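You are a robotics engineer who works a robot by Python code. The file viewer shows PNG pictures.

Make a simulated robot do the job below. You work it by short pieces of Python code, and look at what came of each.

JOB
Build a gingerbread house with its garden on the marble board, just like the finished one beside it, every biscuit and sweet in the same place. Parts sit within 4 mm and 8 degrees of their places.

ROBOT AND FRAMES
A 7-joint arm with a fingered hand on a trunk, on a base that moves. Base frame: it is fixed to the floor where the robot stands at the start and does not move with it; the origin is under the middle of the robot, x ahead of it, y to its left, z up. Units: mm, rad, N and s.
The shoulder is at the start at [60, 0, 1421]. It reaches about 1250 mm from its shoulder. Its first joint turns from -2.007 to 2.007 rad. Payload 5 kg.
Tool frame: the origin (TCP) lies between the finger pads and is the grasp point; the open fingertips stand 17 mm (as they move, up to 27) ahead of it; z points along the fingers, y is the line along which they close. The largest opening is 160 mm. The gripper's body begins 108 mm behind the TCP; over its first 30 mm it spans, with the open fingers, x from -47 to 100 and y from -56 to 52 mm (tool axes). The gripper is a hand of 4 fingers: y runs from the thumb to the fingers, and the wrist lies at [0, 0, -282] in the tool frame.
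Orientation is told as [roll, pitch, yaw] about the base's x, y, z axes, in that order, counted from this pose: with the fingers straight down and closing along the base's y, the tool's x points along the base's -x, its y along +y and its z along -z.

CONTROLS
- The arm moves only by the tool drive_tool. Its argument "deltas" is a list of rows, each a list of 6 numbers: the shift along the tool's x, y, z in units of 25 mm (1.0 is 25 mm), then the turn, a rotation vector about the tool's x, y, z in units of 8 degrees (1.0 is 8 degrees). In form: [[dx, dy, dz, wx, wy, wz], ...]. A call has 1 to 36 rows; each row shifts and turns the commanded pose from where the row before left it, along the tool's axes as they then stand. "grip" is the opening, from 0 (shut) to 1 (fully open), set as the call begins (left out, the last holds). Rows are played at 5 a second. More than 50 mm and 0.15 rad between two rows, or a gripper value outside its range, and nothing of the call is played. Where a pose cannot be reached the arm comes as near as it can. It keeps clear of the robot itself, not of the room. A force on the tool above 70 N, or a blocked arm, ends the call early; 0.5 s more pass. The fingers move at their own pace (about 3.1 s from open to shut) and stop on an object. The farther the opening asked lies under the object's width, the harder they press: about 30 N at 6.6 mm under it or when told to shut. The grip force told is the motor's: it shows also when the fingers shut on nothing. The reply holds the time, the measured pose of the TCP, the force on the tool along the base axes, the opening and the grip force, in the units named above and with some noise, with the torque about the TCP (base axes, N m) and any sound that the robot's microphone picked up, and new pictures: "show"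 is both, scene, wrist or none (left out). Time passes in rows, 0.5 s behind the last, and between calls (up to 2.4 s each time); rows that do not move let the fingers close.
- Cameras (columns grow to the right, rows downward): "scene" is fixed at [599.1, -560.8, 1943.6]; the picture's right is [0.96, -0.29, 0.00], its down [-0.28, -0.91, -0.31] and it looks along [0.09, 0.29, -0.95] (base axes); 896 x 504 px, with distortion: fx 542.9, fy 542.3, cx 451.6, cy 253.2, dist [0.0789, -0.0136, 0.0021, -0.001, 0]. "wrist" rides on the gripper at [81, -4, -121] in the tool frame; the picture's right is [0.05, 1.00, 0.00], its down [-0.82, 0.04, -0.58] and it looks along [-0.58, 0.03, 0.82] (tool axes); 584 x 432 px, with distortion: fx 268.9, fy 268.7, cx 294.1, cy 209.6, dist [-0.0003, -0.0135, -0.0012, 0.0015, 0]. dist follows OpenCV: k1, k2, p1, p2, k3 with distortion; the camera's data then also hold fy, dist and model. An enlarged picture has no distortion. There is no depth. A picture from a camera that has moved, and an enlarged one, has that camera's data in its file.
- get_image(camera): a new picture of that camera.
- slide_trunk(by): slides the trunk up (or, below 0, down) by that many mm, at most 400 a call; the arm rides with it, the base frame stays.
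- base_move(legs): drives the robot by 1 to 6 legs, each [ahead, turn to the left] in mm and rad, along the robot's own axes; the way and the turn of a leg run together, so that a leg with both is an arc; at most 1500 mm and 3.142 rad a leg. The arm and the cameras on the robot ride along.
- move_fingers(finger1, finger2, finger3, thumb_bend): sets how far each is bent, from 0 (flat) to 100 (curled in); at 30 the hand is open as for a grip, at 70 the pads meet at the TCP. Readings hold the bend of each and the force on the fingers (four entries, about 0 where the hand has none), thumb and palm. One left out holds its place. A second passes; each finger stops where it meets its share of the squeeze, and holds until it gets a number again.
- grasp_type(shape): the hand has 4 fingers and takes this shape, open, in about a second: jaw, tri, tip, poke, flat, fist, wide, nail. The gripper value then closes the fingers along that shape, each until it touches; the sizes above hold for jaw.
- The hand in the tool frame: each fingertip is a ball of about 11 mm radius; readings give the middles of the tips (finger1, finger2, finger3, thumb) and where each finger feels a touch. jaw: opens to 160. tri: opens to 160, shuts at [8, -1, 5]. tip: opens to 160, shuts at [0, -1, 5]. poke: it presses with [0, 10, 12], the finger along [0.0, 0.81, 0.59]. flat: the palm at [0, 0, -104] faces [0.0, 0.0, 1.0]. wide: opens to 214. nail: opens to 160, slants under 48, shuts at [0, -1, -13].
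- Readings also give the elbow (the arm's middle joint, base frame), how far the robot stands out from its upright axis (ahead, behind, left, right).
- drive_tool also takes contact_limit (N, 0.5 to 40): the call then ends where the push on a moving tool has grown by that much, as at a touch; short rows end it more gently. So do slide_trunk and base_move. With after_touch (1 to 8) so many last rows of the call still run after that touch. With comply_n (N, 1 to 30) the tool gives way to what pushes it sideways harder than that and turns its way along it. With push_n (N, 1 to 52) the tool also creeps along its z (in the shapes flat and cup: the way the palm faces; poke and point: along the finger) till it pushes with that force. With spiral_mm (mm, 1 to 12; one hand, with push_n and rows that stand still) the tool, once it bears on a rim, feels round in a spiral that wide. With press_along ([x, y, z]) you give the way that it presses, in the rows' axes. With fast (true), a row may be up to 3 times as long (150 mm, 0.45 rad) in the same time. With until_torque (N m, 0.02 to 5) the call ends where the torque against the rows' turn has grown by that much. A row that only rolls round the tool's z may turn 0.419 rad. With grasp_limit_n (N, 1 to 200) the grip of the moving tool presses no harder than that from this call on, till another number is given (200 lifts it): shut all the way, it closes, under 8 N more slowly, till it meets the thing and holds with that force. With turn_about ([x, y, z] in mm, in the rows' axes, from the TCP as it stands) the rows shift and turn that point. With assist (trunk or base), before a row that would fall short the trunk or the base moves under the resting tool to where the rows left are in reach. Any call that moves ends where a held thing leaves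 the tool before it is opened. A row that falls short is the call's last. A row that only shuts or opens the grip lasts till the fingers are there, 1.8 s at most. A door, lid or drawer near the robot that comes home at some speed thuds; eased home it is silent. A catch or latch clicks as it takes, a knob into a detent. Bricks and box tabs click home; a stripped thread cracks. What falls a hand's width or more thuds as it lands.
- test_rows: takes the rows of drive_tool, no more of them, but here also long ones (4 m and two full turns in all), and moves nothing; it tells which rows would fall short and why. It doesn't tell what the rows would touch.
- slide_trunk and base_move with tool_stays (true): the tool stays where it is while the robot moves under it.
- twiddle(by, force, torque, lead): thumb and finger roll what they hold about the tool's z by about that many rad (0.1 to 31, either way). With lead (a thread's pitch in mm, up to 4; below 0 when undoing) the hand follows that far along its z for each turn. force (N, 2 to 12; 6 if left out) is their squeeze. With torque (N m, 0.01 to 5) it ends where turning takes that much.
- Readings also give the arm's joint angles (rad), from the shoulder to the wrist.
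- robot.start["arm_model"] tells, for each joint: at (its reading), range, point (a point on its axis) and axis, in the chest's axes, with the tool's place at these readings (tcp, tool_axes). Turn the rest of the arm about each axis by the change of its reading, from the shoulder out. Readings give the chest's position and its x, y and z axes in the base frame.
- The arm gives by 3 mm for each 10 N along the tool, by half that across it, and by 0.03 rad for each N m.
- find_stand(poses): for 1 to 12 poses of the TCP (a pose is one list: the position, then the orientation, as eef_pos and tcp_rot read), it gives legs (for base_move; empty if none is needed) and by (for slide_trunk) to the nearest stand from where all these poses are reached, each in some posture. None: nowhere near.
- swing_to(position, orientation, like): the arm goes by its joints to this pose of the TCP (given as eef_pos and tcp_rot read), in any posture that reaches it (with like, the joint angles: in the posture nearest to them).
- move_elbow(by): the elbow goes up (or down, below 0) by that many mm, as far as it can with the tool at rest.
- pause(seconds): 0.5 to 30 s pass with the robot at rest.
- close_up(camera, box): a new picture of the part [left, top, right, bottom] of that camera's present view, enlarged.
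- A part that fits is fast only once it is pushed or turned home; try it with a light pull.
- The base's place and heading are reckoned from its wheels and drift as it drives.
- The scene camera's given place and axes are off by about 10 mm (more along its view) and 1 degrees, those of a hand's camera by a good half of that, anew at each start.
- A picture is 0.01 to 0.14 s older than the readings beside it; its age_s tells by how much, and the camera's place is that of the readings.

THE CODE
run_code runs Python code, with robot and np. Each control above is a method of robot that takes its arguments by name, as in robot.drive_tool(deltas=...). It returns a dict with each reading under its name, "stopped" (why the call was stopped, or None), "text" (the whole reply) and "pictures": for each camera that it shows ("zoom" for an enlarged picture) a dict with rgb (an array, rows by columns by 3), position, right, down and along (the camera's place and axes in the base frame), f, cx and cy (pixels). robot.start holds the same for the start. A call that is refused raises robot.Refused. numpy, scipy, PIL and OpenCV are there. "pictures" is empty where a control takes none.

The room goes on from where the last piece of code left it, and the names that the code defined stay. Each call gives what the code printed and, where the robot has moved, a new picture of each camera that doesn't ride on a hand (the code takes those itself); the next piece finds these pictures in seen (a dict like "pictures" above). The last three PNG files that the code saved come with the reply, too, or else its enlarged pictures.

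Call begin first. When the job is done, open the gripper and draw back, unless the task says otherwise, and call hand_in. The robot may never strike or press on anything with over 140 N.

Request:
begin()

```text
The code runs in /workdir/runs/start0.
clock: 0.0
eef_pos: [312.2, -665.5, 1025.3]
tcp_rot: [-0.001, -0.001, 0.0]
force: [0.0, -0.2, 0.2]
wrist_torque: [0.03, 0.01, -0.03]
grip_width: 159.7
gripper_force: 0.0
shape: jaw
bend: [30.0, 30.0, 30.0, 30.0]
finger forces: [0.1, 0.1, 0.0, 0.1, 0.0, 0.0]
fingertips: [[30.2, 89.7, 6.4], [0.7, 90.0, 7.0], [-29.9, 89.8, 6.9], [0.7, -91.6, 4.7]]
joint angles: [1.517, 1.011, 0.442, 1.632, -0.644, 0.648, -2.302]
elbow: [102.0, -442.9, 1651.0]
trunk travel left (down, up): [-776.0, 214.0]
robot x, y, heading: [-0.3, -0.6, 0.005]
stands out: [382.0, 310.0, 350.0, 774.0]
chest position: [0.2, -0.4, 1422.3]
chest axes: [[1.0, 0.0, 0.0], [0.0, 1.0, 0.0002], [0.0, -0.0002, 1.0]]
at 0 s; pictures: scene
```

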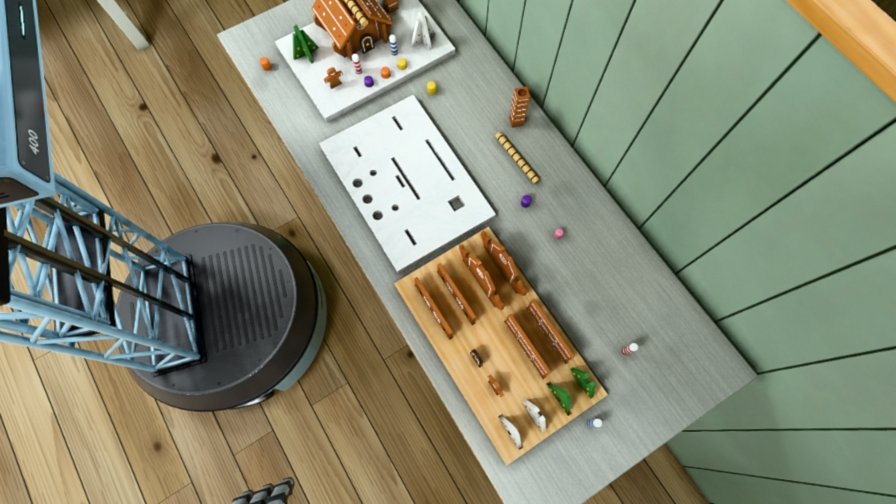

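```python
import numpy as np, cv2, json
from PIL import Image
print({k:v for k,v in robot.start.items() if k not in('pictures','text')})
p=robot.start['pictures']['scene']
print({k:v for k,v in p.items() if k!='rgb'})
def sv(p,n):
    Image.fromarray(p['rgb']).save(n)
for i,b in enumerate([[260,0,480,124],[300,80,560,280],[390,220,650,480]]):
    r=robot.close_up(camera='scene',box=b)
    z=r['pictures']['zoom']; sv(z,f'z{i}.png'); print({k:v for k,v in z.items() if k!='rgb'}, z['rgb'].shape)
```

```text
{'stopped': None, 'clock': 0.0, 'eef_pos': [312.2, -665.5, 1025.3], 'tcp_rot': [-0.001, -0.001, 0.0], 'force': [0.0, -0.2, 0.2], 'wrist_torque': [0.03, 0.01, -0.03], 'grip_width': 159.7, 'gripper_force': 0.0, 'shape': 'jaw', 'bend': [30.0, 30.0, 30.0, 30.0], 'finger forces': [0.1, 0.1, 0.0, 0.1, 0.0, 0.0], 'fingertips': [[30.2, 89.7, 6.4], [0.7, 90.0, 7.0], [-29.9, 89.8, 6.9], [0.7, -91.6, 4.7]], 'joint angles': [1.517, 1.011, 0.442, 1.632, -0.644, 0.648, -2.302], 'elbow': [102.0, -442.9, 1651.0], 'trunk travel left (down, up)': [-776.0, 214.0], 'robot x, y, heading': [-0.3, -0.6, 0.005], 'stands out': [382.0, 310.0, 350.0, 774.0], 'chest position': [0.2, -0.4, 1422.3], 'chest axes': [[1.0, 0.0, 0.0], [0.0, 1.0, 0.0002], [0.0, -0.0002, 1.0]], 'arm_model': {'at': [1.51721, 1.01107, 0.44174, 1.63258, -0.64438, 0.64804, -2.30279], 'range': [[-1.95477, 1.95477], [-0.31416, 2.70526], [-2.56563, 2.56563], [0.03491, 2.56563], [-2.86234, 2.86234], [-2.00713, 2.00713], [-3.00197, 3.00197]], 'point': [[60.0, 0.3, -99.9], [60.0, 0.4, 0.1], [66.8, -126.4, 79.6], [102.2, -441.7, 232.1], [171.5, -538.9, 135.4], [312.2, -665.4, -114.4], [312.2, -665.4, -184.4]], 'axis': [[0.0, -0.0002, -1.0], [0.9986, 0.0535, 0.0], [0.0453, -0.8461, 0.5312], [0.8906, 0.2751, 0.3622], [0.4489, -0.4035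, -0.7973], [0.668, 0.7441, -0.0005], [-0.0003, -0.0004, -1.0]], 'slides': [False, False, False, False, False, False, False], 'tcp': [312.1, -665.5, -396.1], 'tool_axes': [[-1.0, -0.0004, 0.0003], [-0.0004, 1.0, -0.0004], [-0.0003, -0.0004, -1.0]]}}
{'position': array([ 599.1, -560.8, 1943.6]), 'right': array([ 0.9566, -0.2914,  0.    ]), 'down': array([-0.2773, -0.9103, -0.3075]), 'along': array([ 0.0896,  0.2942, -0.9515]), 'f': 542.9, 'cx': 451.6, 'cy': 253.2, 'fy': 542.3, 'dist': array([ 0.0789, -0.0136,  0.0021, -0.001 ,  0.    ]), 'model': 'radial', 'age_s': 0.025}
{'position': array([ 599.1, -560.8, 1943.6]), 'right': array([ 0.9566, -0.2914,  0.    ]), 'down': array([-0.2773, -0.9103, -0.3075]), 'along': array([ 0.0896,  0.2942, -0.9515]), 'f': 2238.5, 'cx': 779.1, 'cy': 1032.1, 'age_s': 0.025} (506, 896, 3)
{'position': array([ 599.1, -560.8, 1943.6]), 'right': array([ 0.9566, -0.2914,  0.    ]), 'down': array([-0.2773, -0.9103, -0.3075]), 'along': array([ 0.0896,  0.2942, -0.9515]), 'f': 1378.4, 'cx': 501.8, 'cy': 437.4, 'age_s': 0.025} (506, 896, 3)
{'position': array([ 599.1, -560.8, 1943.6]), 'right': array([ 0.9566, -0.2914,  0.    ]), 'down': array([-0.2773, -0.9103, -0.3075]), 'along': array([ 0.0896,  0.2942, -0.9515]), 'f': 1069.8, 'cx': 314.8, 'cy': 65.4, 'age_s': 0.025} (506, 896, 3)
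at 0 s; pictures: z0.png, z1.png, z2.png
```

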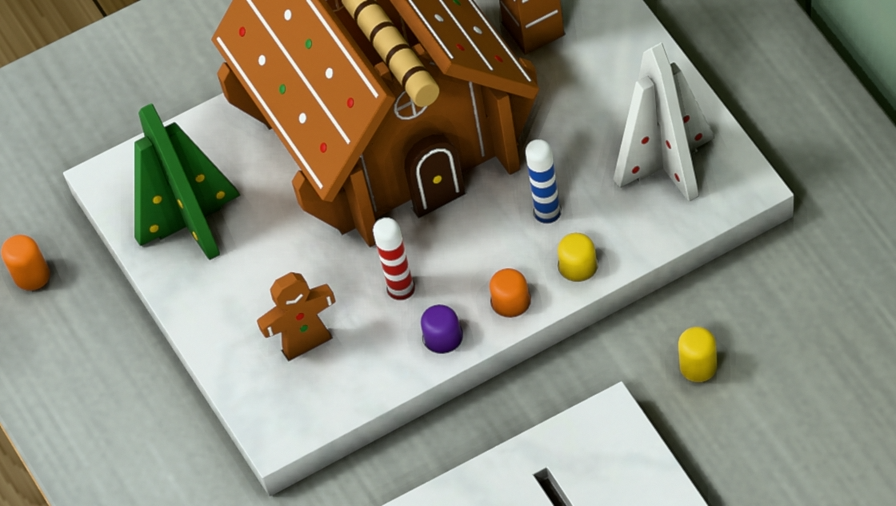

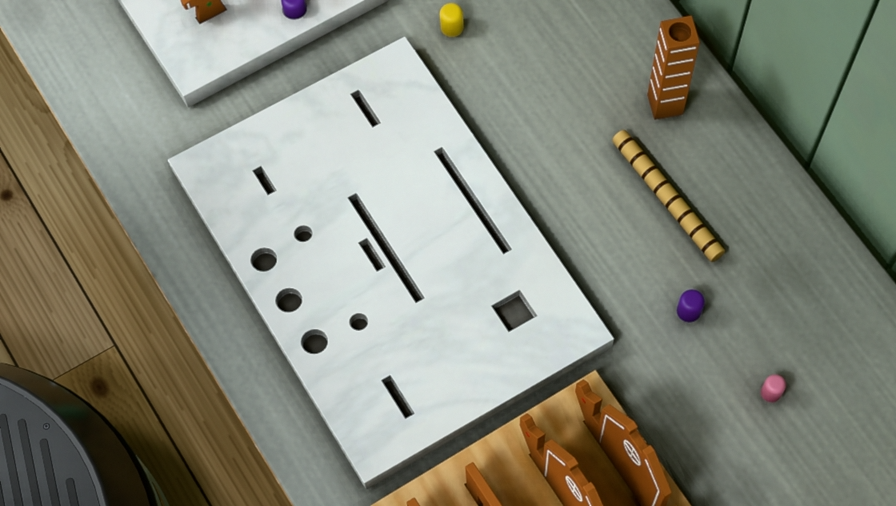

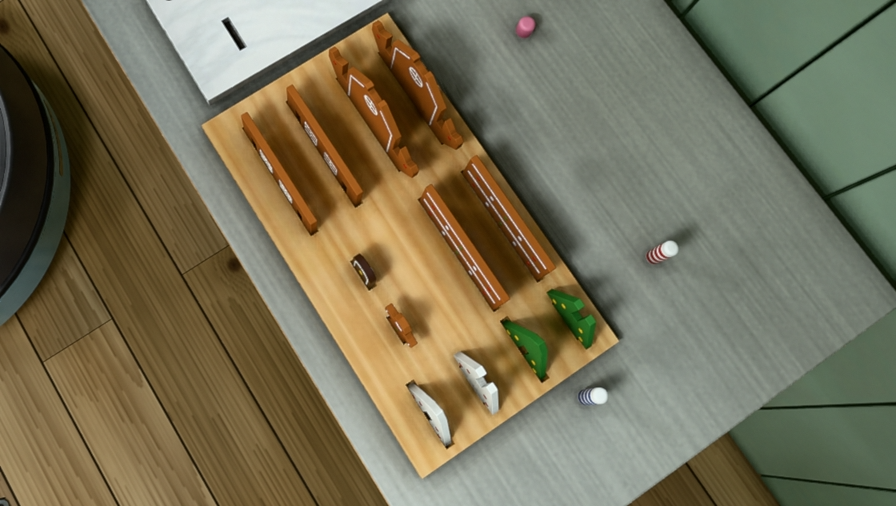

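```python
r=robot.get_image(camera='wrist'); p=r['pictures']['wrist']; sv(p,'w.png'); print({k:v for k,v in p.items() if k!='rgb'})
for i,b in enumerate([[280,0,430,84],[440,220,560,340]]):
    r=robot.close_up(camera='scene',box=b)
    z=r['pictures']['zoom']; sv(z,f'z{i}.png'); print({k:v for k,v in z.items() if k!='rgb'}, z['rgb'].shape)
```

```text
{'position': array([ 230.2, -670.6, 1144.6]), 'right': array([-5.300e-02,  9.985e-01,  1.000e-04]), 'down': array([0.8161, 0.0433, 0.5764]), 'along': array([ 0.5755,  0.0307, -0.8172]), 'f': 268.9, 'cx': 294.1, 'cy': 209.6, 'fy': 268.7, 'dist': array([-0.0003, -0.0135, -0.0012,  0.0015,  0.    ]), 'model': 'radial', 'age_s': 0.043}
{'position': array([ 599.1, -560.8, 1943.6]), 'right': array([ 0.9566, -0.2914,  0.    ]), 'down': array([-0.2773, -0.9103, -0.3075]), 'along': array([ 0.0896,  0.2942, -0.9515]), 'f': 3287.5, 'cx': 1024.1, 'cy': 1516.5, 'age_s': 0.025} (506, 896, 3)
{'position': array([ 599.1, -560.8, 1943.6]), 'right': array([ 0.9566, -0.2914,  0.    ]), 'down': array([-0.2773, -0.9103, -0.3075]), 'along': array([ 0.0896,  0.2942, -0.9515]), 'f': 2289.8, 'cx': 244.3, 'cy': 140.1, 'age_s': 0.025} (506, 896, 3)
at 0 s; pictures: w.png, z0.png, z1.png
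```

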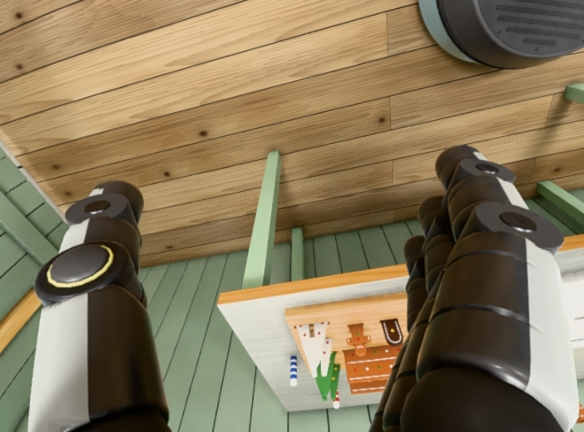

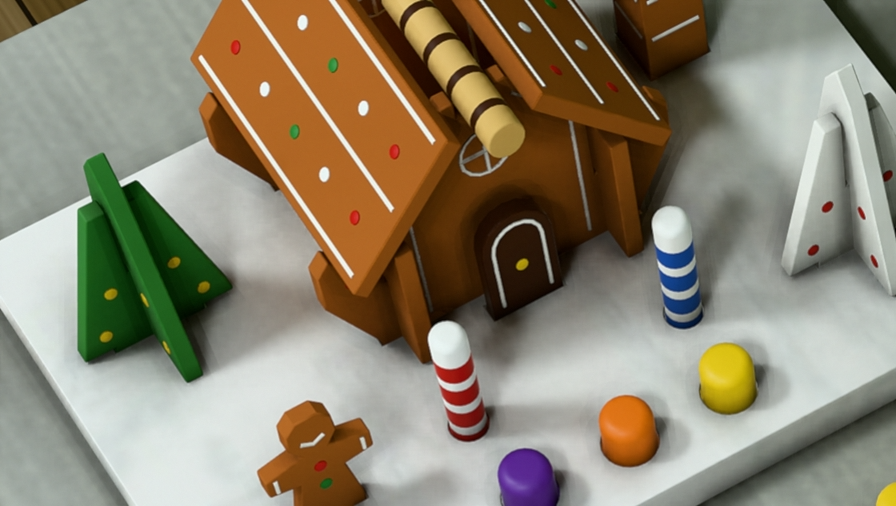

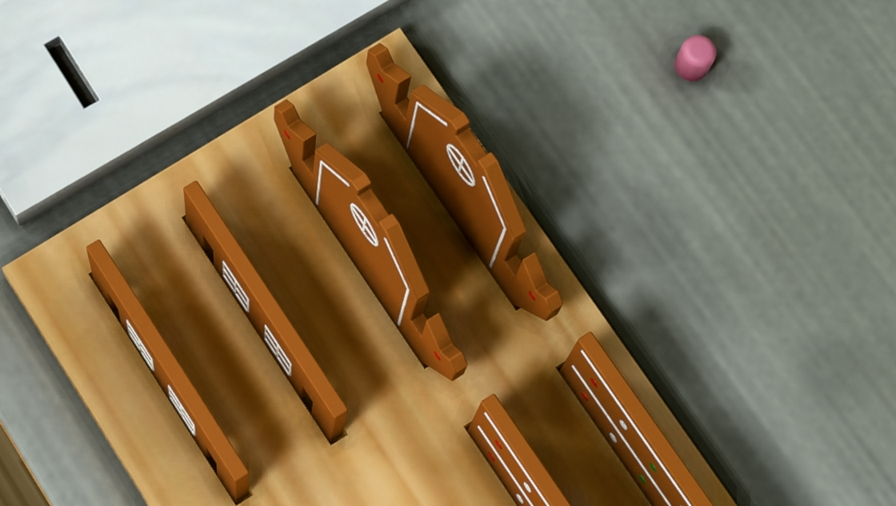

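```python
from scipy.spatial.transform import Rotation as Rot
R0=np.diag([-1.,1.,-1.])
def rpy2R(rpy): return Rot.from_euler('xyz',rpy).as_matrix()@R0
def R2rpy(R): return Rot.from_matrix(R@R0.T).as_euler('xyz')
def camK(p): return np.array([[p['f'],0,p['cx']],[0,p.get('fy',p['f']),p['cy']],[0,0,1.]])
def camR(p): return np.array([p['right'],p['down'],p['along']],float)
def ray(p,u,v):
    d=np.array(p.get('dist',np.zeros(5)),float)
    x=cv2.undistortPoints(np.array([[[u,v]]],float),camK(p),d)[0,0]
    w=camR(p).T@np.array([x[0],x[1],1.]); return np.array(p['position'],float),w/np.linalg.norm(w)
def onz(p,u,v,z):
    o,w=ray(p,u,v); return o+w*(z-o[2])/w[2]
def proj(p,X):
    X=np.atleast_2d(X).astype(float); c=(X-p['position'])@camR(p).T
    d=np.array(p.get('dist',np.zeros(5)),float)
    return cv2.projectPoints(c,np.zeros(3),np.zeros(3),camK(p),d)[0][:,0]
def tri(obs):
    A=np.zeros((3,3));b=np.zeros(3);rs=[]
    for p,u,v in obs:
        o,w=ray(p,u,v);M=np.eye(3)-np.outer(w,w);A+=M;b+=M@o;rs.append((o,M))
    X=np.linalg.solve(A,b);return X,[round(float(np.linalg.norm(M@(X-o))),2) for o,M in rs]
np.set_printoptions(precision=3,suppress=True,linewidth=150)
S0=robot.start['pictures']['scene']; W0=p
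print(tri([(S0,597,423),(W0,293,384)]))
print(tri([(S0,507,464),(W0,285,309)]))
for n,uv in dict(tabA=(218,35),tabB=(757,374),tabE=(520,503),b1=(320,144),b2=(414,95),b3=(496,214),b4=(398,270),m1=(276,42),m2=(326,117),m3=(455,48),r1=(395,284),r2=(507,464),r3=(607,394),r4=(488,227)).items():
    print(n,onz(S0,*uv,780))
```

```text
(array([ 857.649, -632.355,  893.899]), [7.57, 7.57])
(array([ 682.591, -656.09 ,  833.141]), [8.02, 8.02])
tabA [314.731 525.015 780.   ]
tabB [1232.947 -632.559  780.   ]
tabE [ 687.508 -724.354  780.   ]
b1 [487.927 153.695 780.   ]
b2 [739.842 219.768 780.   ]
b3 [ 834.318 -139.863  780.   ]
b4 [ 582.998 -203.87   780.   ]
m1 [448.455 465.839 780.   ]
m2 [518.439 221.277 780.   ]
m3 [877.037 321.385 780.   ]
r1 [ 568.262 -233.028  780.   ]
r2 [ 685.933 -652.244  780.   ]
r3 [ 925.827 -585.213  780.   ]
r4 [ 806.727 -164.941  780.   ]
at 0 s; pictures: none, as the robot has not moved
```

```python
import pickle
ST={'r':robot.start}
def upd(r):
    if 'eef_pos' in r: ST['r']=r
    return r
def pose():
    r=ST['r']; return np.array(r['eef_pos'],float),rpy2R(r['tcp_rot'])
def rows_to(p0,Ra,p1,Rb,step=30,astep=0.11,n=None):
    rv=Rot.from_matrix(Ra.T@Rb).as_rotvec(); d=np.array(p1,float)-p0
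    if n is None: n=max(1,int(np.ceil(max(np.linalg.norm(d)/step,np.linalg.norm(rv)/astep))))
    rows=[];R=Ra.copy();dR=Rot.from_rotvec(rv/n).as_matrix()
    for i in range(n):
        rows.append(list(R.T@(d/n)/25)+list(rv/n/np.radians(8))); R=R@dR
    return [[float(x) for x in r] for r in rows]
def brief(r=None):
    r=r or ST['r']
    print('t',r.get('clock'),'pos',r['eef_pos'],'rot',r['tcp_rot'],'F',r['force'],'w',r['grip_width'],'gf',r['gripper_force'],'stop',r['stopped'])
def move(p1,Rb=None,step=30,astep=0.11,check=True,**kw):
    p0,Ra=pose()
    if Rb is None: Rb=Ra
    rows=rows_to(p0,Ra,p1,Rb,step,astep)
    while rows:
        r=upd(robot.drive_tool(deltas=rows[:36],**kw)); rows=rows[36:]
        if r['stopped']: print('STOPPED',r['stopped']); break
    return r
def test(p1,Rb=None):
    p0,Ra=pose()
    if Rb is None: Rb=Ra
    return robot.test_rows(deltas=rows_to(p0,Ra,p1,Rb,n=20))['text']
TH=np.radians(15)
print(test([312,-665,1200]))
r=move([312,-665,1200]); print(r['text'])
print(test([620,-450,1150],rpy2R([0,0.3,TH])))
```

```text
every row is in reach
fingertips at the last pose, as now bent (base frame): [[282.0, -576.0, 1192.0], [312.0, -576.0, 1192.0], [342.0, -576.0, 1192.0], [312.0, -758.0, 1195.0]]
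clock: 1.7
eef_pos: [311.2, -663.8, 1199.8]
tcp_rot: [-0.001, -0.001, 0.0]
force: [-0.6, -0.3, 0.1]
wrist_torque: [0.02, -0.01, 0.02]
grip_width: 159.7
gripper_force: 0.0
shape: jaw
bend: [30.0, 30.0, 30.0, 30.0]
finger forces: [0.0, 0.1, 0.0, 0.1, 0.0, 0.0]
fingertips: [[30.7, 90.1, 5.9], [0.0, 89.9, 6.1], [-30.2, 90.1, 6.0], [0.7, -91.6, 4.7]]
joint angles: [1.599, 0.773, 0.564, 1.658, -0.515, 0.862, -2.393]
elbow: [71.9, -374.6, 1753.4]
joints allow a turn about the tool's z of: [6.283, -0.873]
trunk travel left (down, up): [-776.0, 214.0]
robot x, y, heading: [-0.3, -0.6, 0.005]
stands out: [380.0, 310.0, 350.0, 773.0]
chest position: [0.2, -0.6, 1422.3]
chest axes: [[1.0, 0.0, 0.0], [0.0, 1.0, 0.0004], [0.0, -0.0004, 1.0]]
every row is in reach
fingertips at the last pose, as now bent (base frame): [[568.0, -372.0, 1153.0], [596.0, -365.0, 1144.0], [624.0, -357.0, 1135.0], [643.0, -540.0, 1145.0]]
at 2 s; pictures: scene
```

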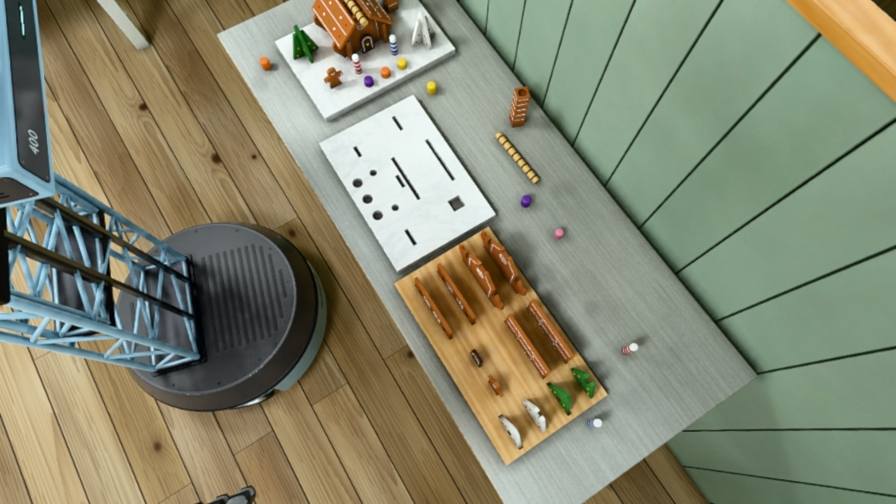

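```python
PICS={}
def shot(name,box=None,save=True,rot=False,scale=1):
    if box is None: r=robot.get_image(camera='wrist'); p=r['pictures']['wrist']
    else: r=robot.close_up(camera='wrist',box=box); p=r['pictures']['zoom']
    p=dict(p); upd(r)
    p['tcp']=pose(); PICS[name]=p
    if save:
        im=Image.fromarray(p['rgb'])
        if scale!=1: im=im.resize((im.width*scale,im.height*scale),Image.BICUBIC)
        im.save(name+'.png')
    return p
r=move([620,-450,1100],rpy2R([0,0.15,TH]),step=35); print(r['text'])
p=shot('a1',scale=2); print({k:v for k,v in p.items() if k!='rgb'})
print(robot.get_image(camera='wrist').keys())
```

```text
clock: 4.6
eef_pos: [620.7, -450.9, 1100.0]
tcp_rot: [0.002, 0.152, 0.26]
force: [-0.2, -0.5, 0.7]
wrist_torque: [0.01, 0.0, -0.01]
grip_width: 159.7
gripper_force: 0.2
shape: jaw
bend: [30.0, 30.0, 30.0, 30.0]
finger forces: [0.0, 0.1, 0.0, 0.0, 0.0, 0.1]
fingertips: [[30.7, 90.1, 5.9], [0.0, 89.9, 6.1], [-30.2, 90.1, 6.0], [0.7, -91.6, 4.7]]
joint angles: [0.963, 0.958, 0.503, 1.55, -0.674, 0.927, -1.991]
elbow: [324.1, -341.8, 1673.9]
joints allow a turn about the tool's z of: [6.109, -1.222]
trunk travel left (down, up): [-776.0, 214.0]
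robot x, y, heading: [-0.3, -0.6, 0.005]
stands out: [722.0, 310.0, 350.0, 559.0]
chest position: [0.0, -0.1, 1420.3]
chest axes: [[1.0, -0.0001, 0.0003], [0.0001, 1.0, 0.0003], [-0.0003, -0.0003, 1.0]]
{'position': array([ 561.6, -471.4, 1230.4]), 'right': array([-0.307,  0.952,  0.009]), 'down': array([0.852, 0.27 , 0.448]), 'along': array([ 0.424,  0.145, -0.894]), 'f': 268.9, 'cx': 294.1, 'cy': 209.6, 'fy': 268.7, 'dist': array([-0.   , -0.013, -0.001,  0.002,  0.   ]), 'model': 'radial', 'age_s': 0.04, 'tcp': (array([ 620.7, -450.9, 1100. ]), array([[-0.955, -0.257, -0.147],
       [-0.254,  0.966, -0.037],
       [ 0.151,  0.002, -0.988]]))}
dict_keys(['stopped', 'text', 'taken', 'pictures'])
at 5 s; pictures: scene, a1.png
```

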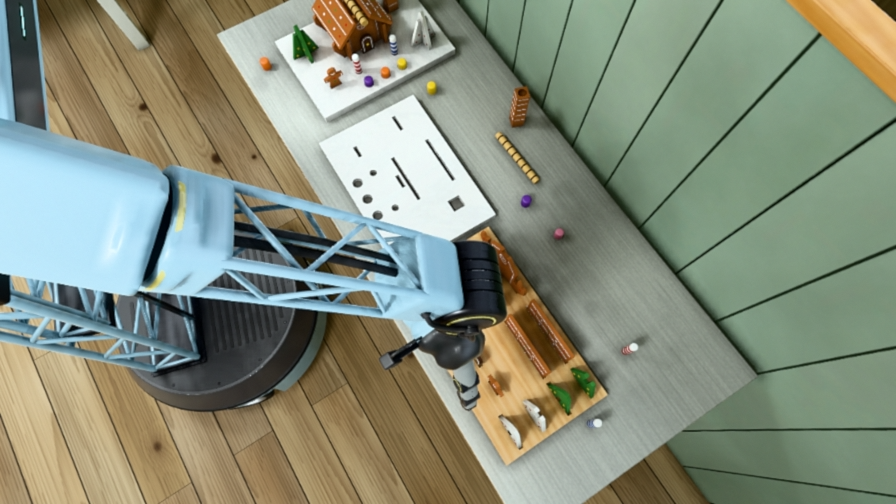

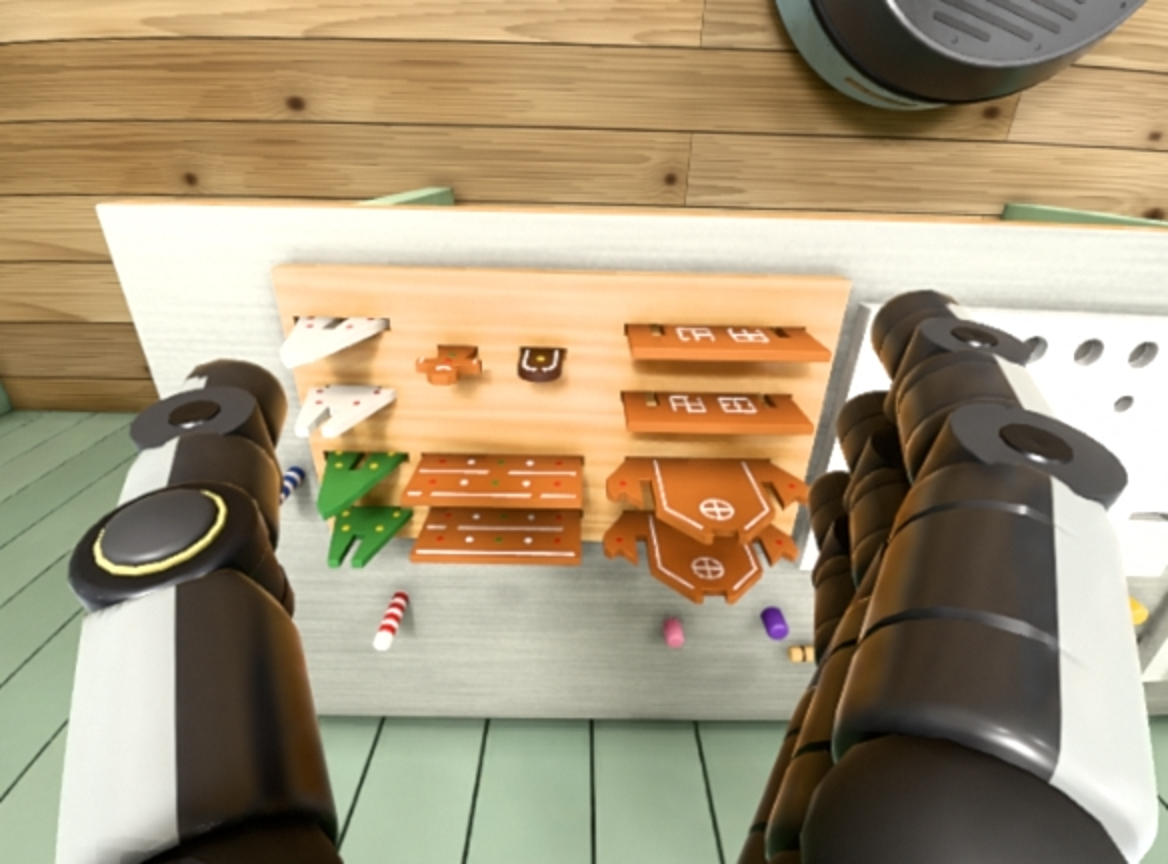

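```python
def T2B(u,v,z): return np.array([u*np.cos(TH)-v*np.sin(TH),u*np.sin(TH)+v*np.cos(TH),z])
def B2T(p): return np.array([p[0]*np.cos(TH)+p[1]*np.sin(TH),-p[0]*np.sin(TH)+p[1]*np.cos(TH),p[2]])
def RT(yaw=0,pitch=0,roll=0): return rpy2R(np.radians([roll,pitch,yaw])+[0,0,TH])
def still(n=2,**kw): return upd(robot.drive_tool(deltas=[[0]*6]*n,**kw))
upd(robot.grasp_type(shape='wide'))
print(B2T(pose()[0]))
def view(name,u,v,z,yaw=0,pitch=0,roll=0,**kw):
    r=move(T2B(u,v,z),RT(yaw,pitch,roll),step=35); r=still(2); 
    print(name,B2T(pose()[0]),r['tcp_rot'],r['joint angles'],r['elbow'])
    return shot(name,**kw)
view('b1',600,-600,1050,0,20,scale=2)
view('b2',600,-420,1060,0,20,save=False)
view('b3',620,-180,1020,0,25,scale=2)
view('b4',620,0,1080,0,20,scale=2)
```

```text
[ 483.306 -596.411 1099.8  ]
b1 [ 599.359 -600.28  1049.   ] [-0.002, 0.349, 0.266] [0.686, 1.223, 0.429, 1.07, -0.674, 1.258, -1.979] [446.3, -292.0, 1550.4]
b2 [ 600.528 -419.73  1059.6  ] [-0.004, 0.346, 0.259] [0.604, 1.04, 0.466, 1.503, -0.667, 1.089, -1.677] [442.4, -238.2, 1641.5]
b3 [ 619.863 -180.275 1021.1  ] [0.0, 0.436, 0.258] [0.319, 1.063, 0.487, 1.649, -0.606, 1.051, -1.346] [498.7, -123.8, 1634.1]
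b4 [ 619.711   -0.407 1079.9  ] [0.003, 0.351, 0.261] [0.147, 0.929, 0.583, 1.805, -0.541, 0.96, -1.103] [480.7, -38.6, 1691.2]
at 14 s; pictures: scene, b1.png, b3.png, b4.png
```

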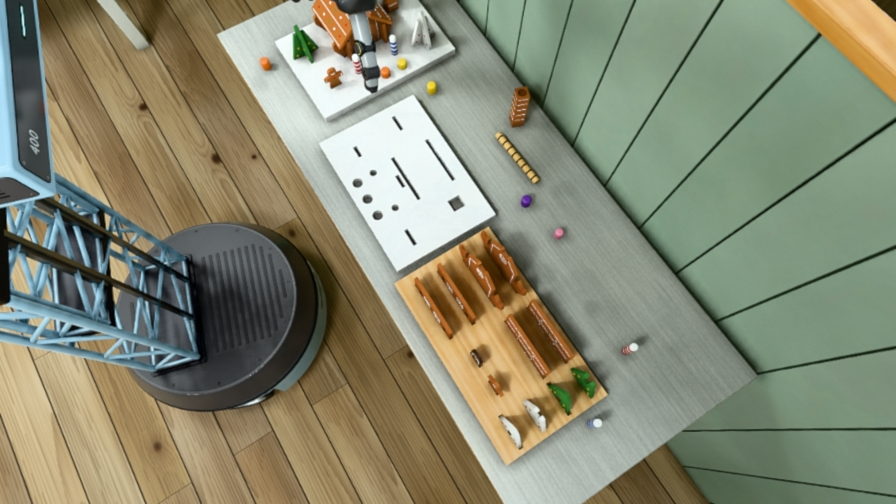

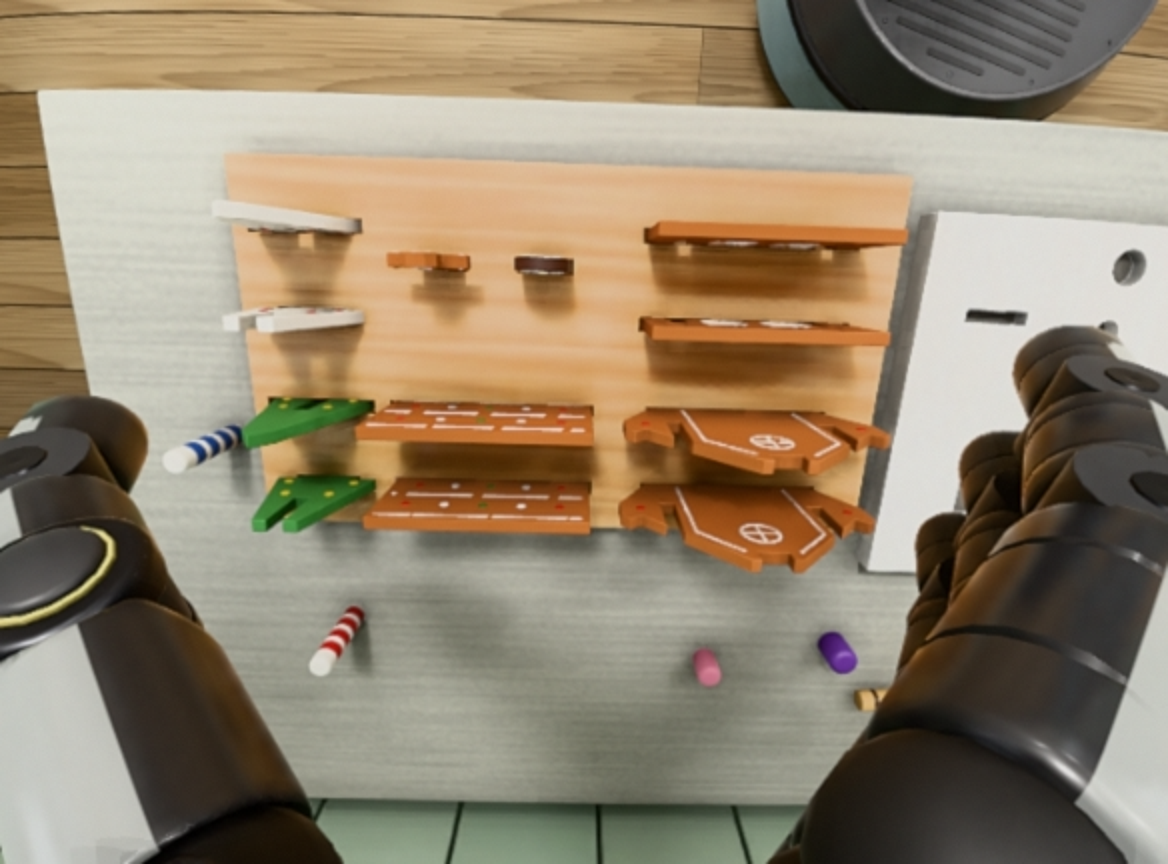

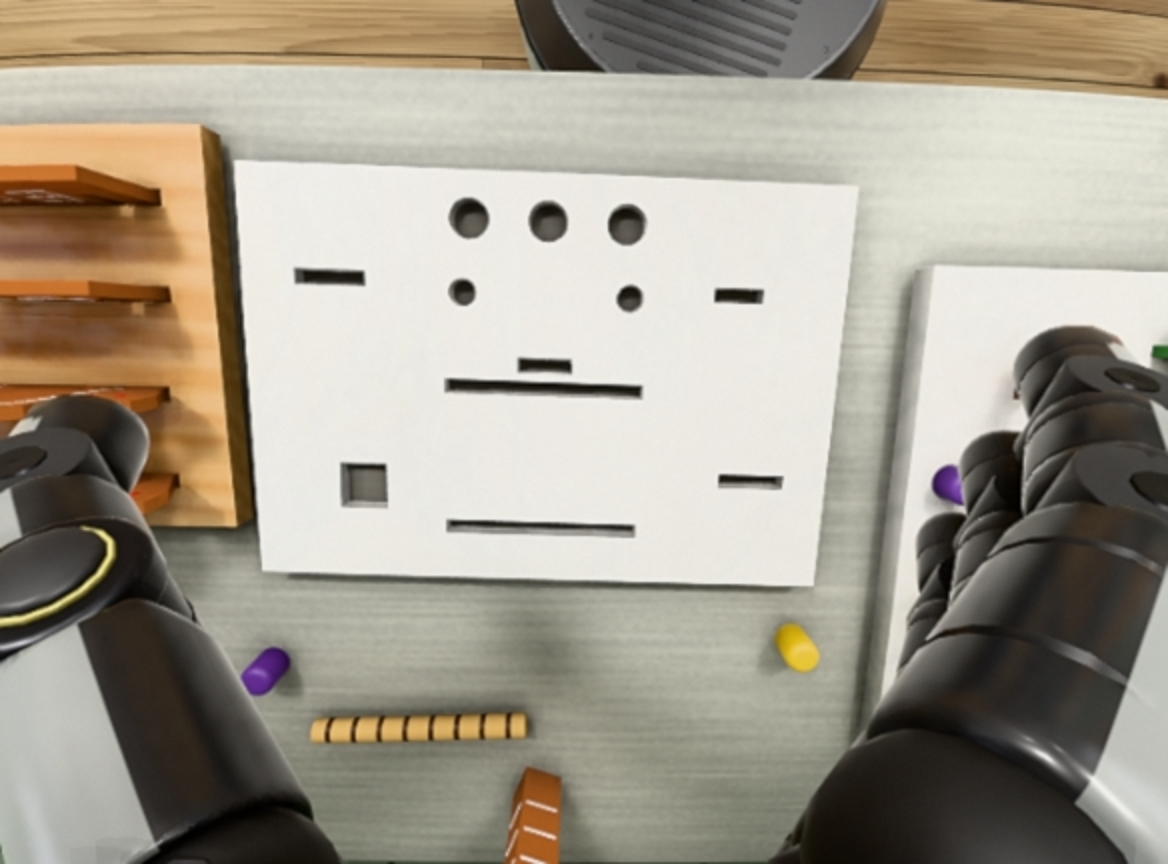

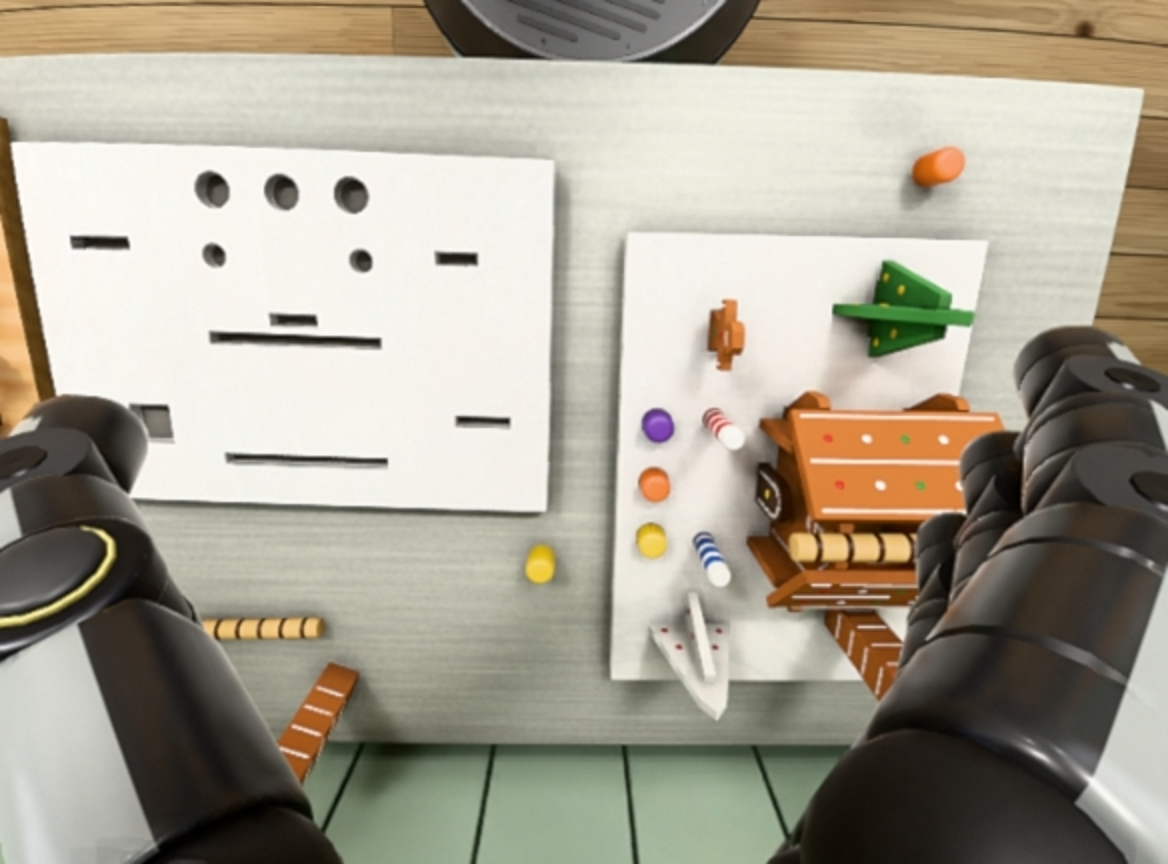

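```python
def show(name,scale=2,rot=True,out=None):
    im=Image.fromarray(PICS[name]['rgb'])
    if rot: im=im.rotate(180)
    im=im.resize((int(im.width*scale),int(im.height*scale)),Image.BICUBIC); im.save((out or name)+'.png')
view('m1',680,200,1090,0,25,save=False); show('m1')
view('m2',470,200,1010,0,-10,save=False); show('m2')
print(test(T2B(680,-20,1020),RT(90,-10)))
view('m3',680,-20,1030,90,-10,save=False); show('m3')
```

```text
m1 [ 679.156  200.969 1089.4  ] [-0.002, 0.435, 0.261] [-0.157, 1.082, 0.632, 1.459, -0.44, 1.196, -0.956] [509.0, 92.9, 1625.8]
m2 [ 468.662  198.567 1011.2  ] [0.005, -0.171, 0.262] [-1.115, 0.812, -0.349, 2.374, -0.784, -0.222, -0.161] [244.1, 343.8, 1735.3]
every row is in reach
fingertips at the last pose, as now bent (base frame): [[558.0, 97.0, 1027.0], [550.0, 126.0, 1032.0], [542.0, 154.0, 1037.0], [780.0, 187.0, 1038.0]]
m3 [ 682.911  -19.93  1030.4  ] [0.003, -0.171, 1.835] [-0.595, 0.948, -0.536, 1.88, -2.079, -0.703, -0.946] [427.2, 220.3, 1681.8]
at 24 s; pictures: scene, m1.png, m2.png, m3.png
```

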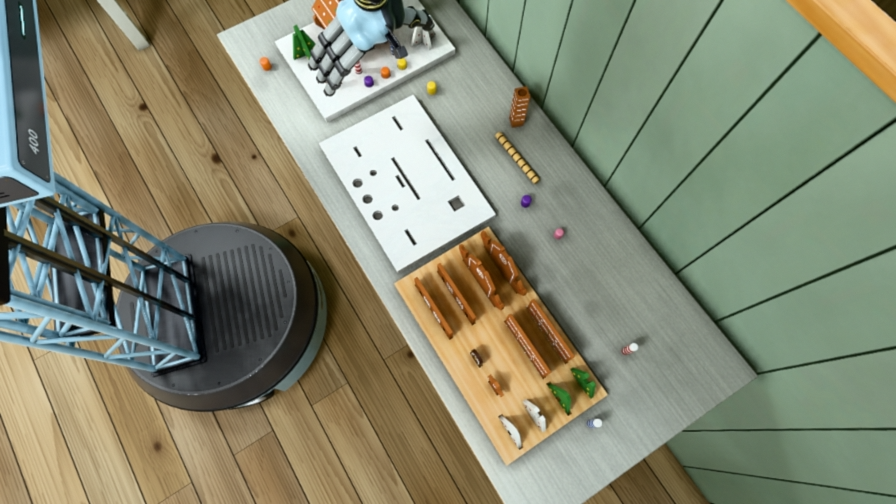

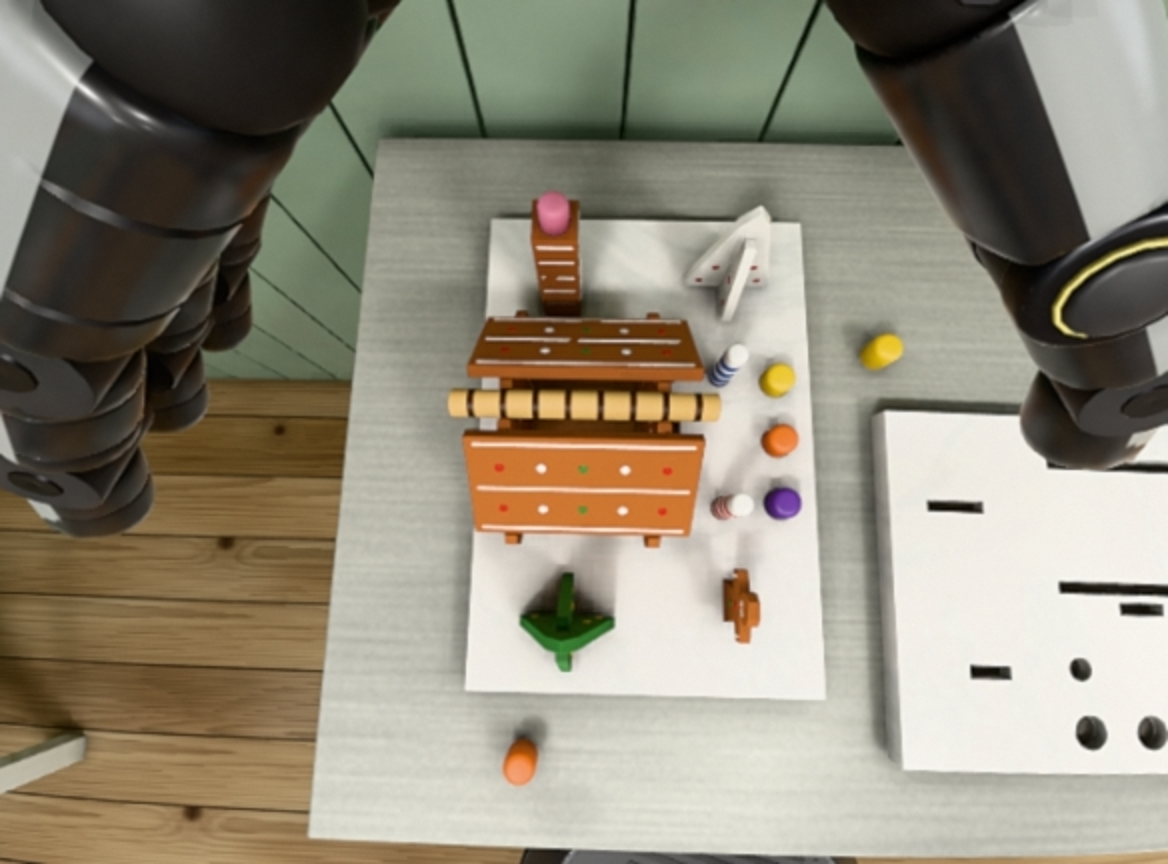

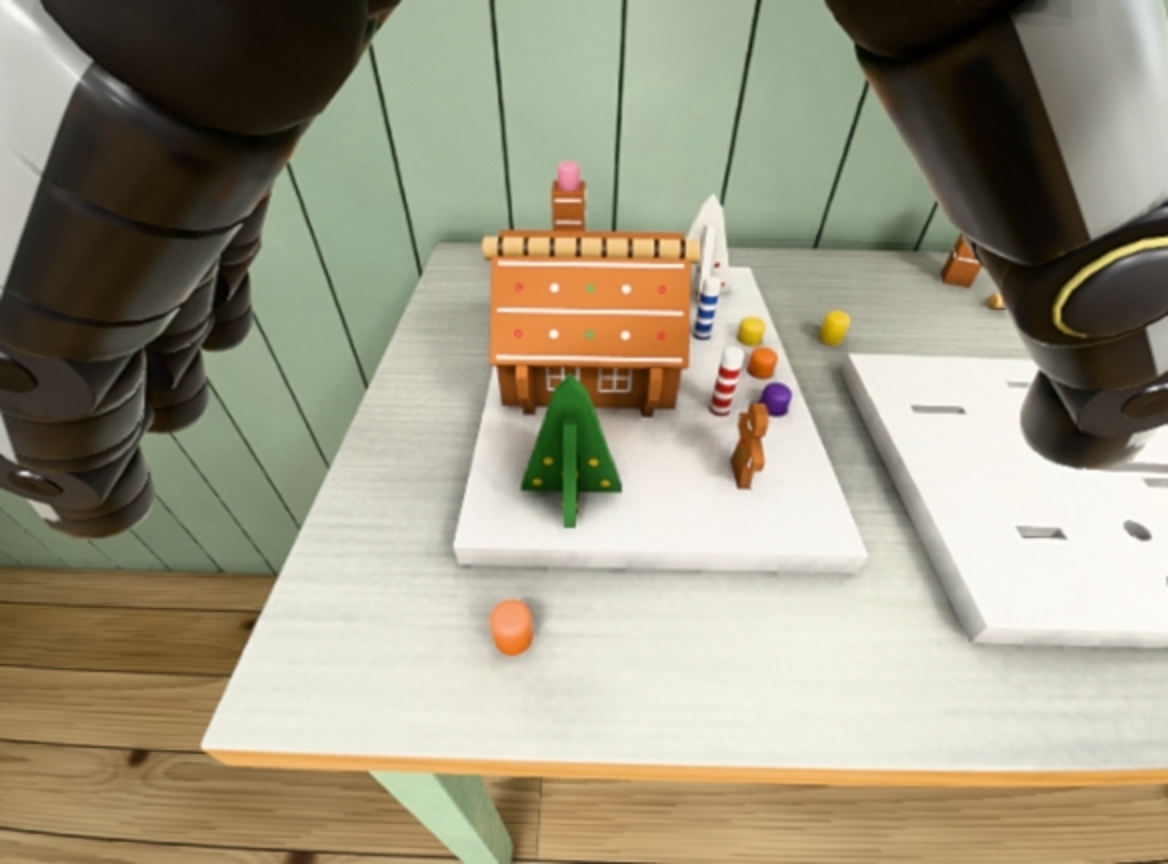

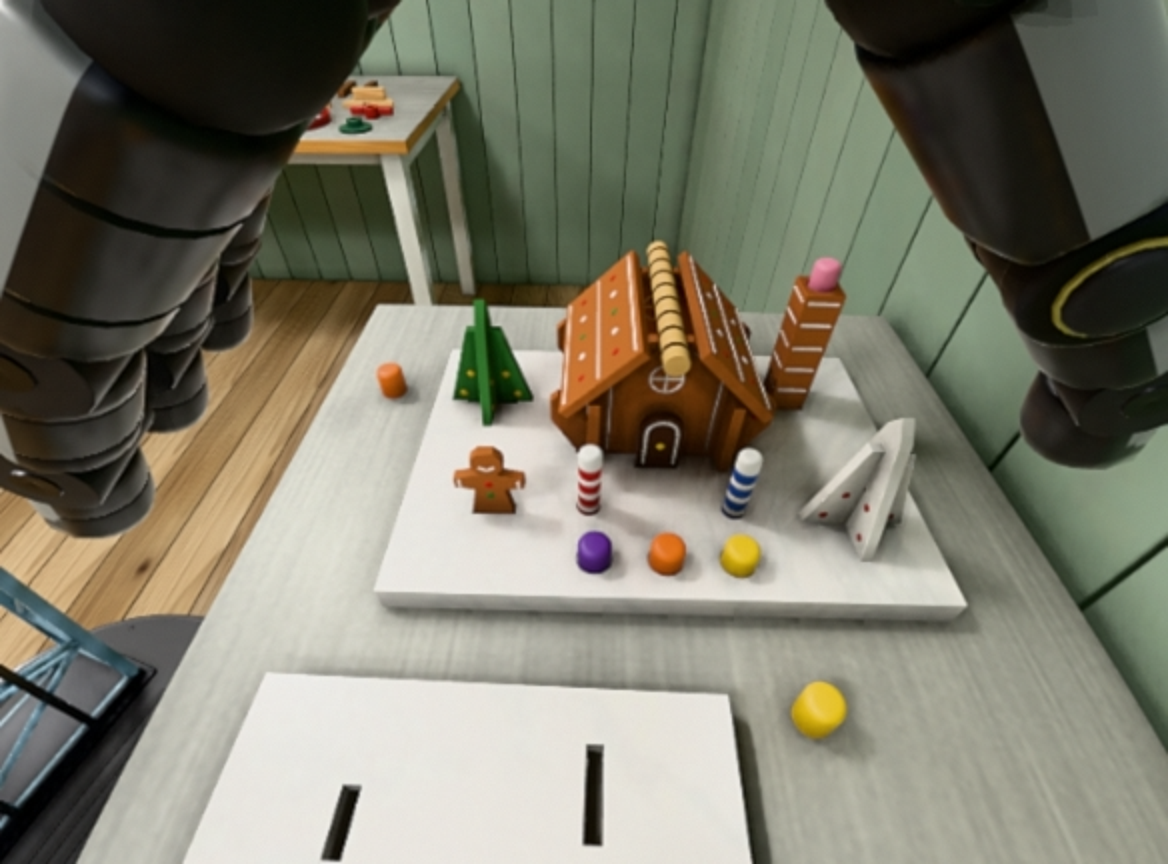

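```python
def zoom(name,boxr,scale=2):
    # boxr is given in the 2x, 180-degree rotated picture
    l,t,r_,b=[x/2 for x in boxr]
    p=shot(name,box=[584-r_,432-b,584-l,432-t],save=False); show(name,scale if p['rgb'].shape[1]<700 else 1.3); print(name,p['rgb'].shape,p['f'],p['cx'],p['cy']); return p
zoom('m3a',[520,220,880,490]); zoom('m3b',[420,280,740,530]); zoom('m3c',[680,390,960,600])
```

```text
m3a (436, 584, 3) 863.2 486.6 72.5
m3b (436, 584, 3) 936.5 292.7 148.2
m3c (436, 584, 3) 1110.3 790.8 321.6
at 24 s; pictures: m3a.png, m3b.png, m3c.png
```

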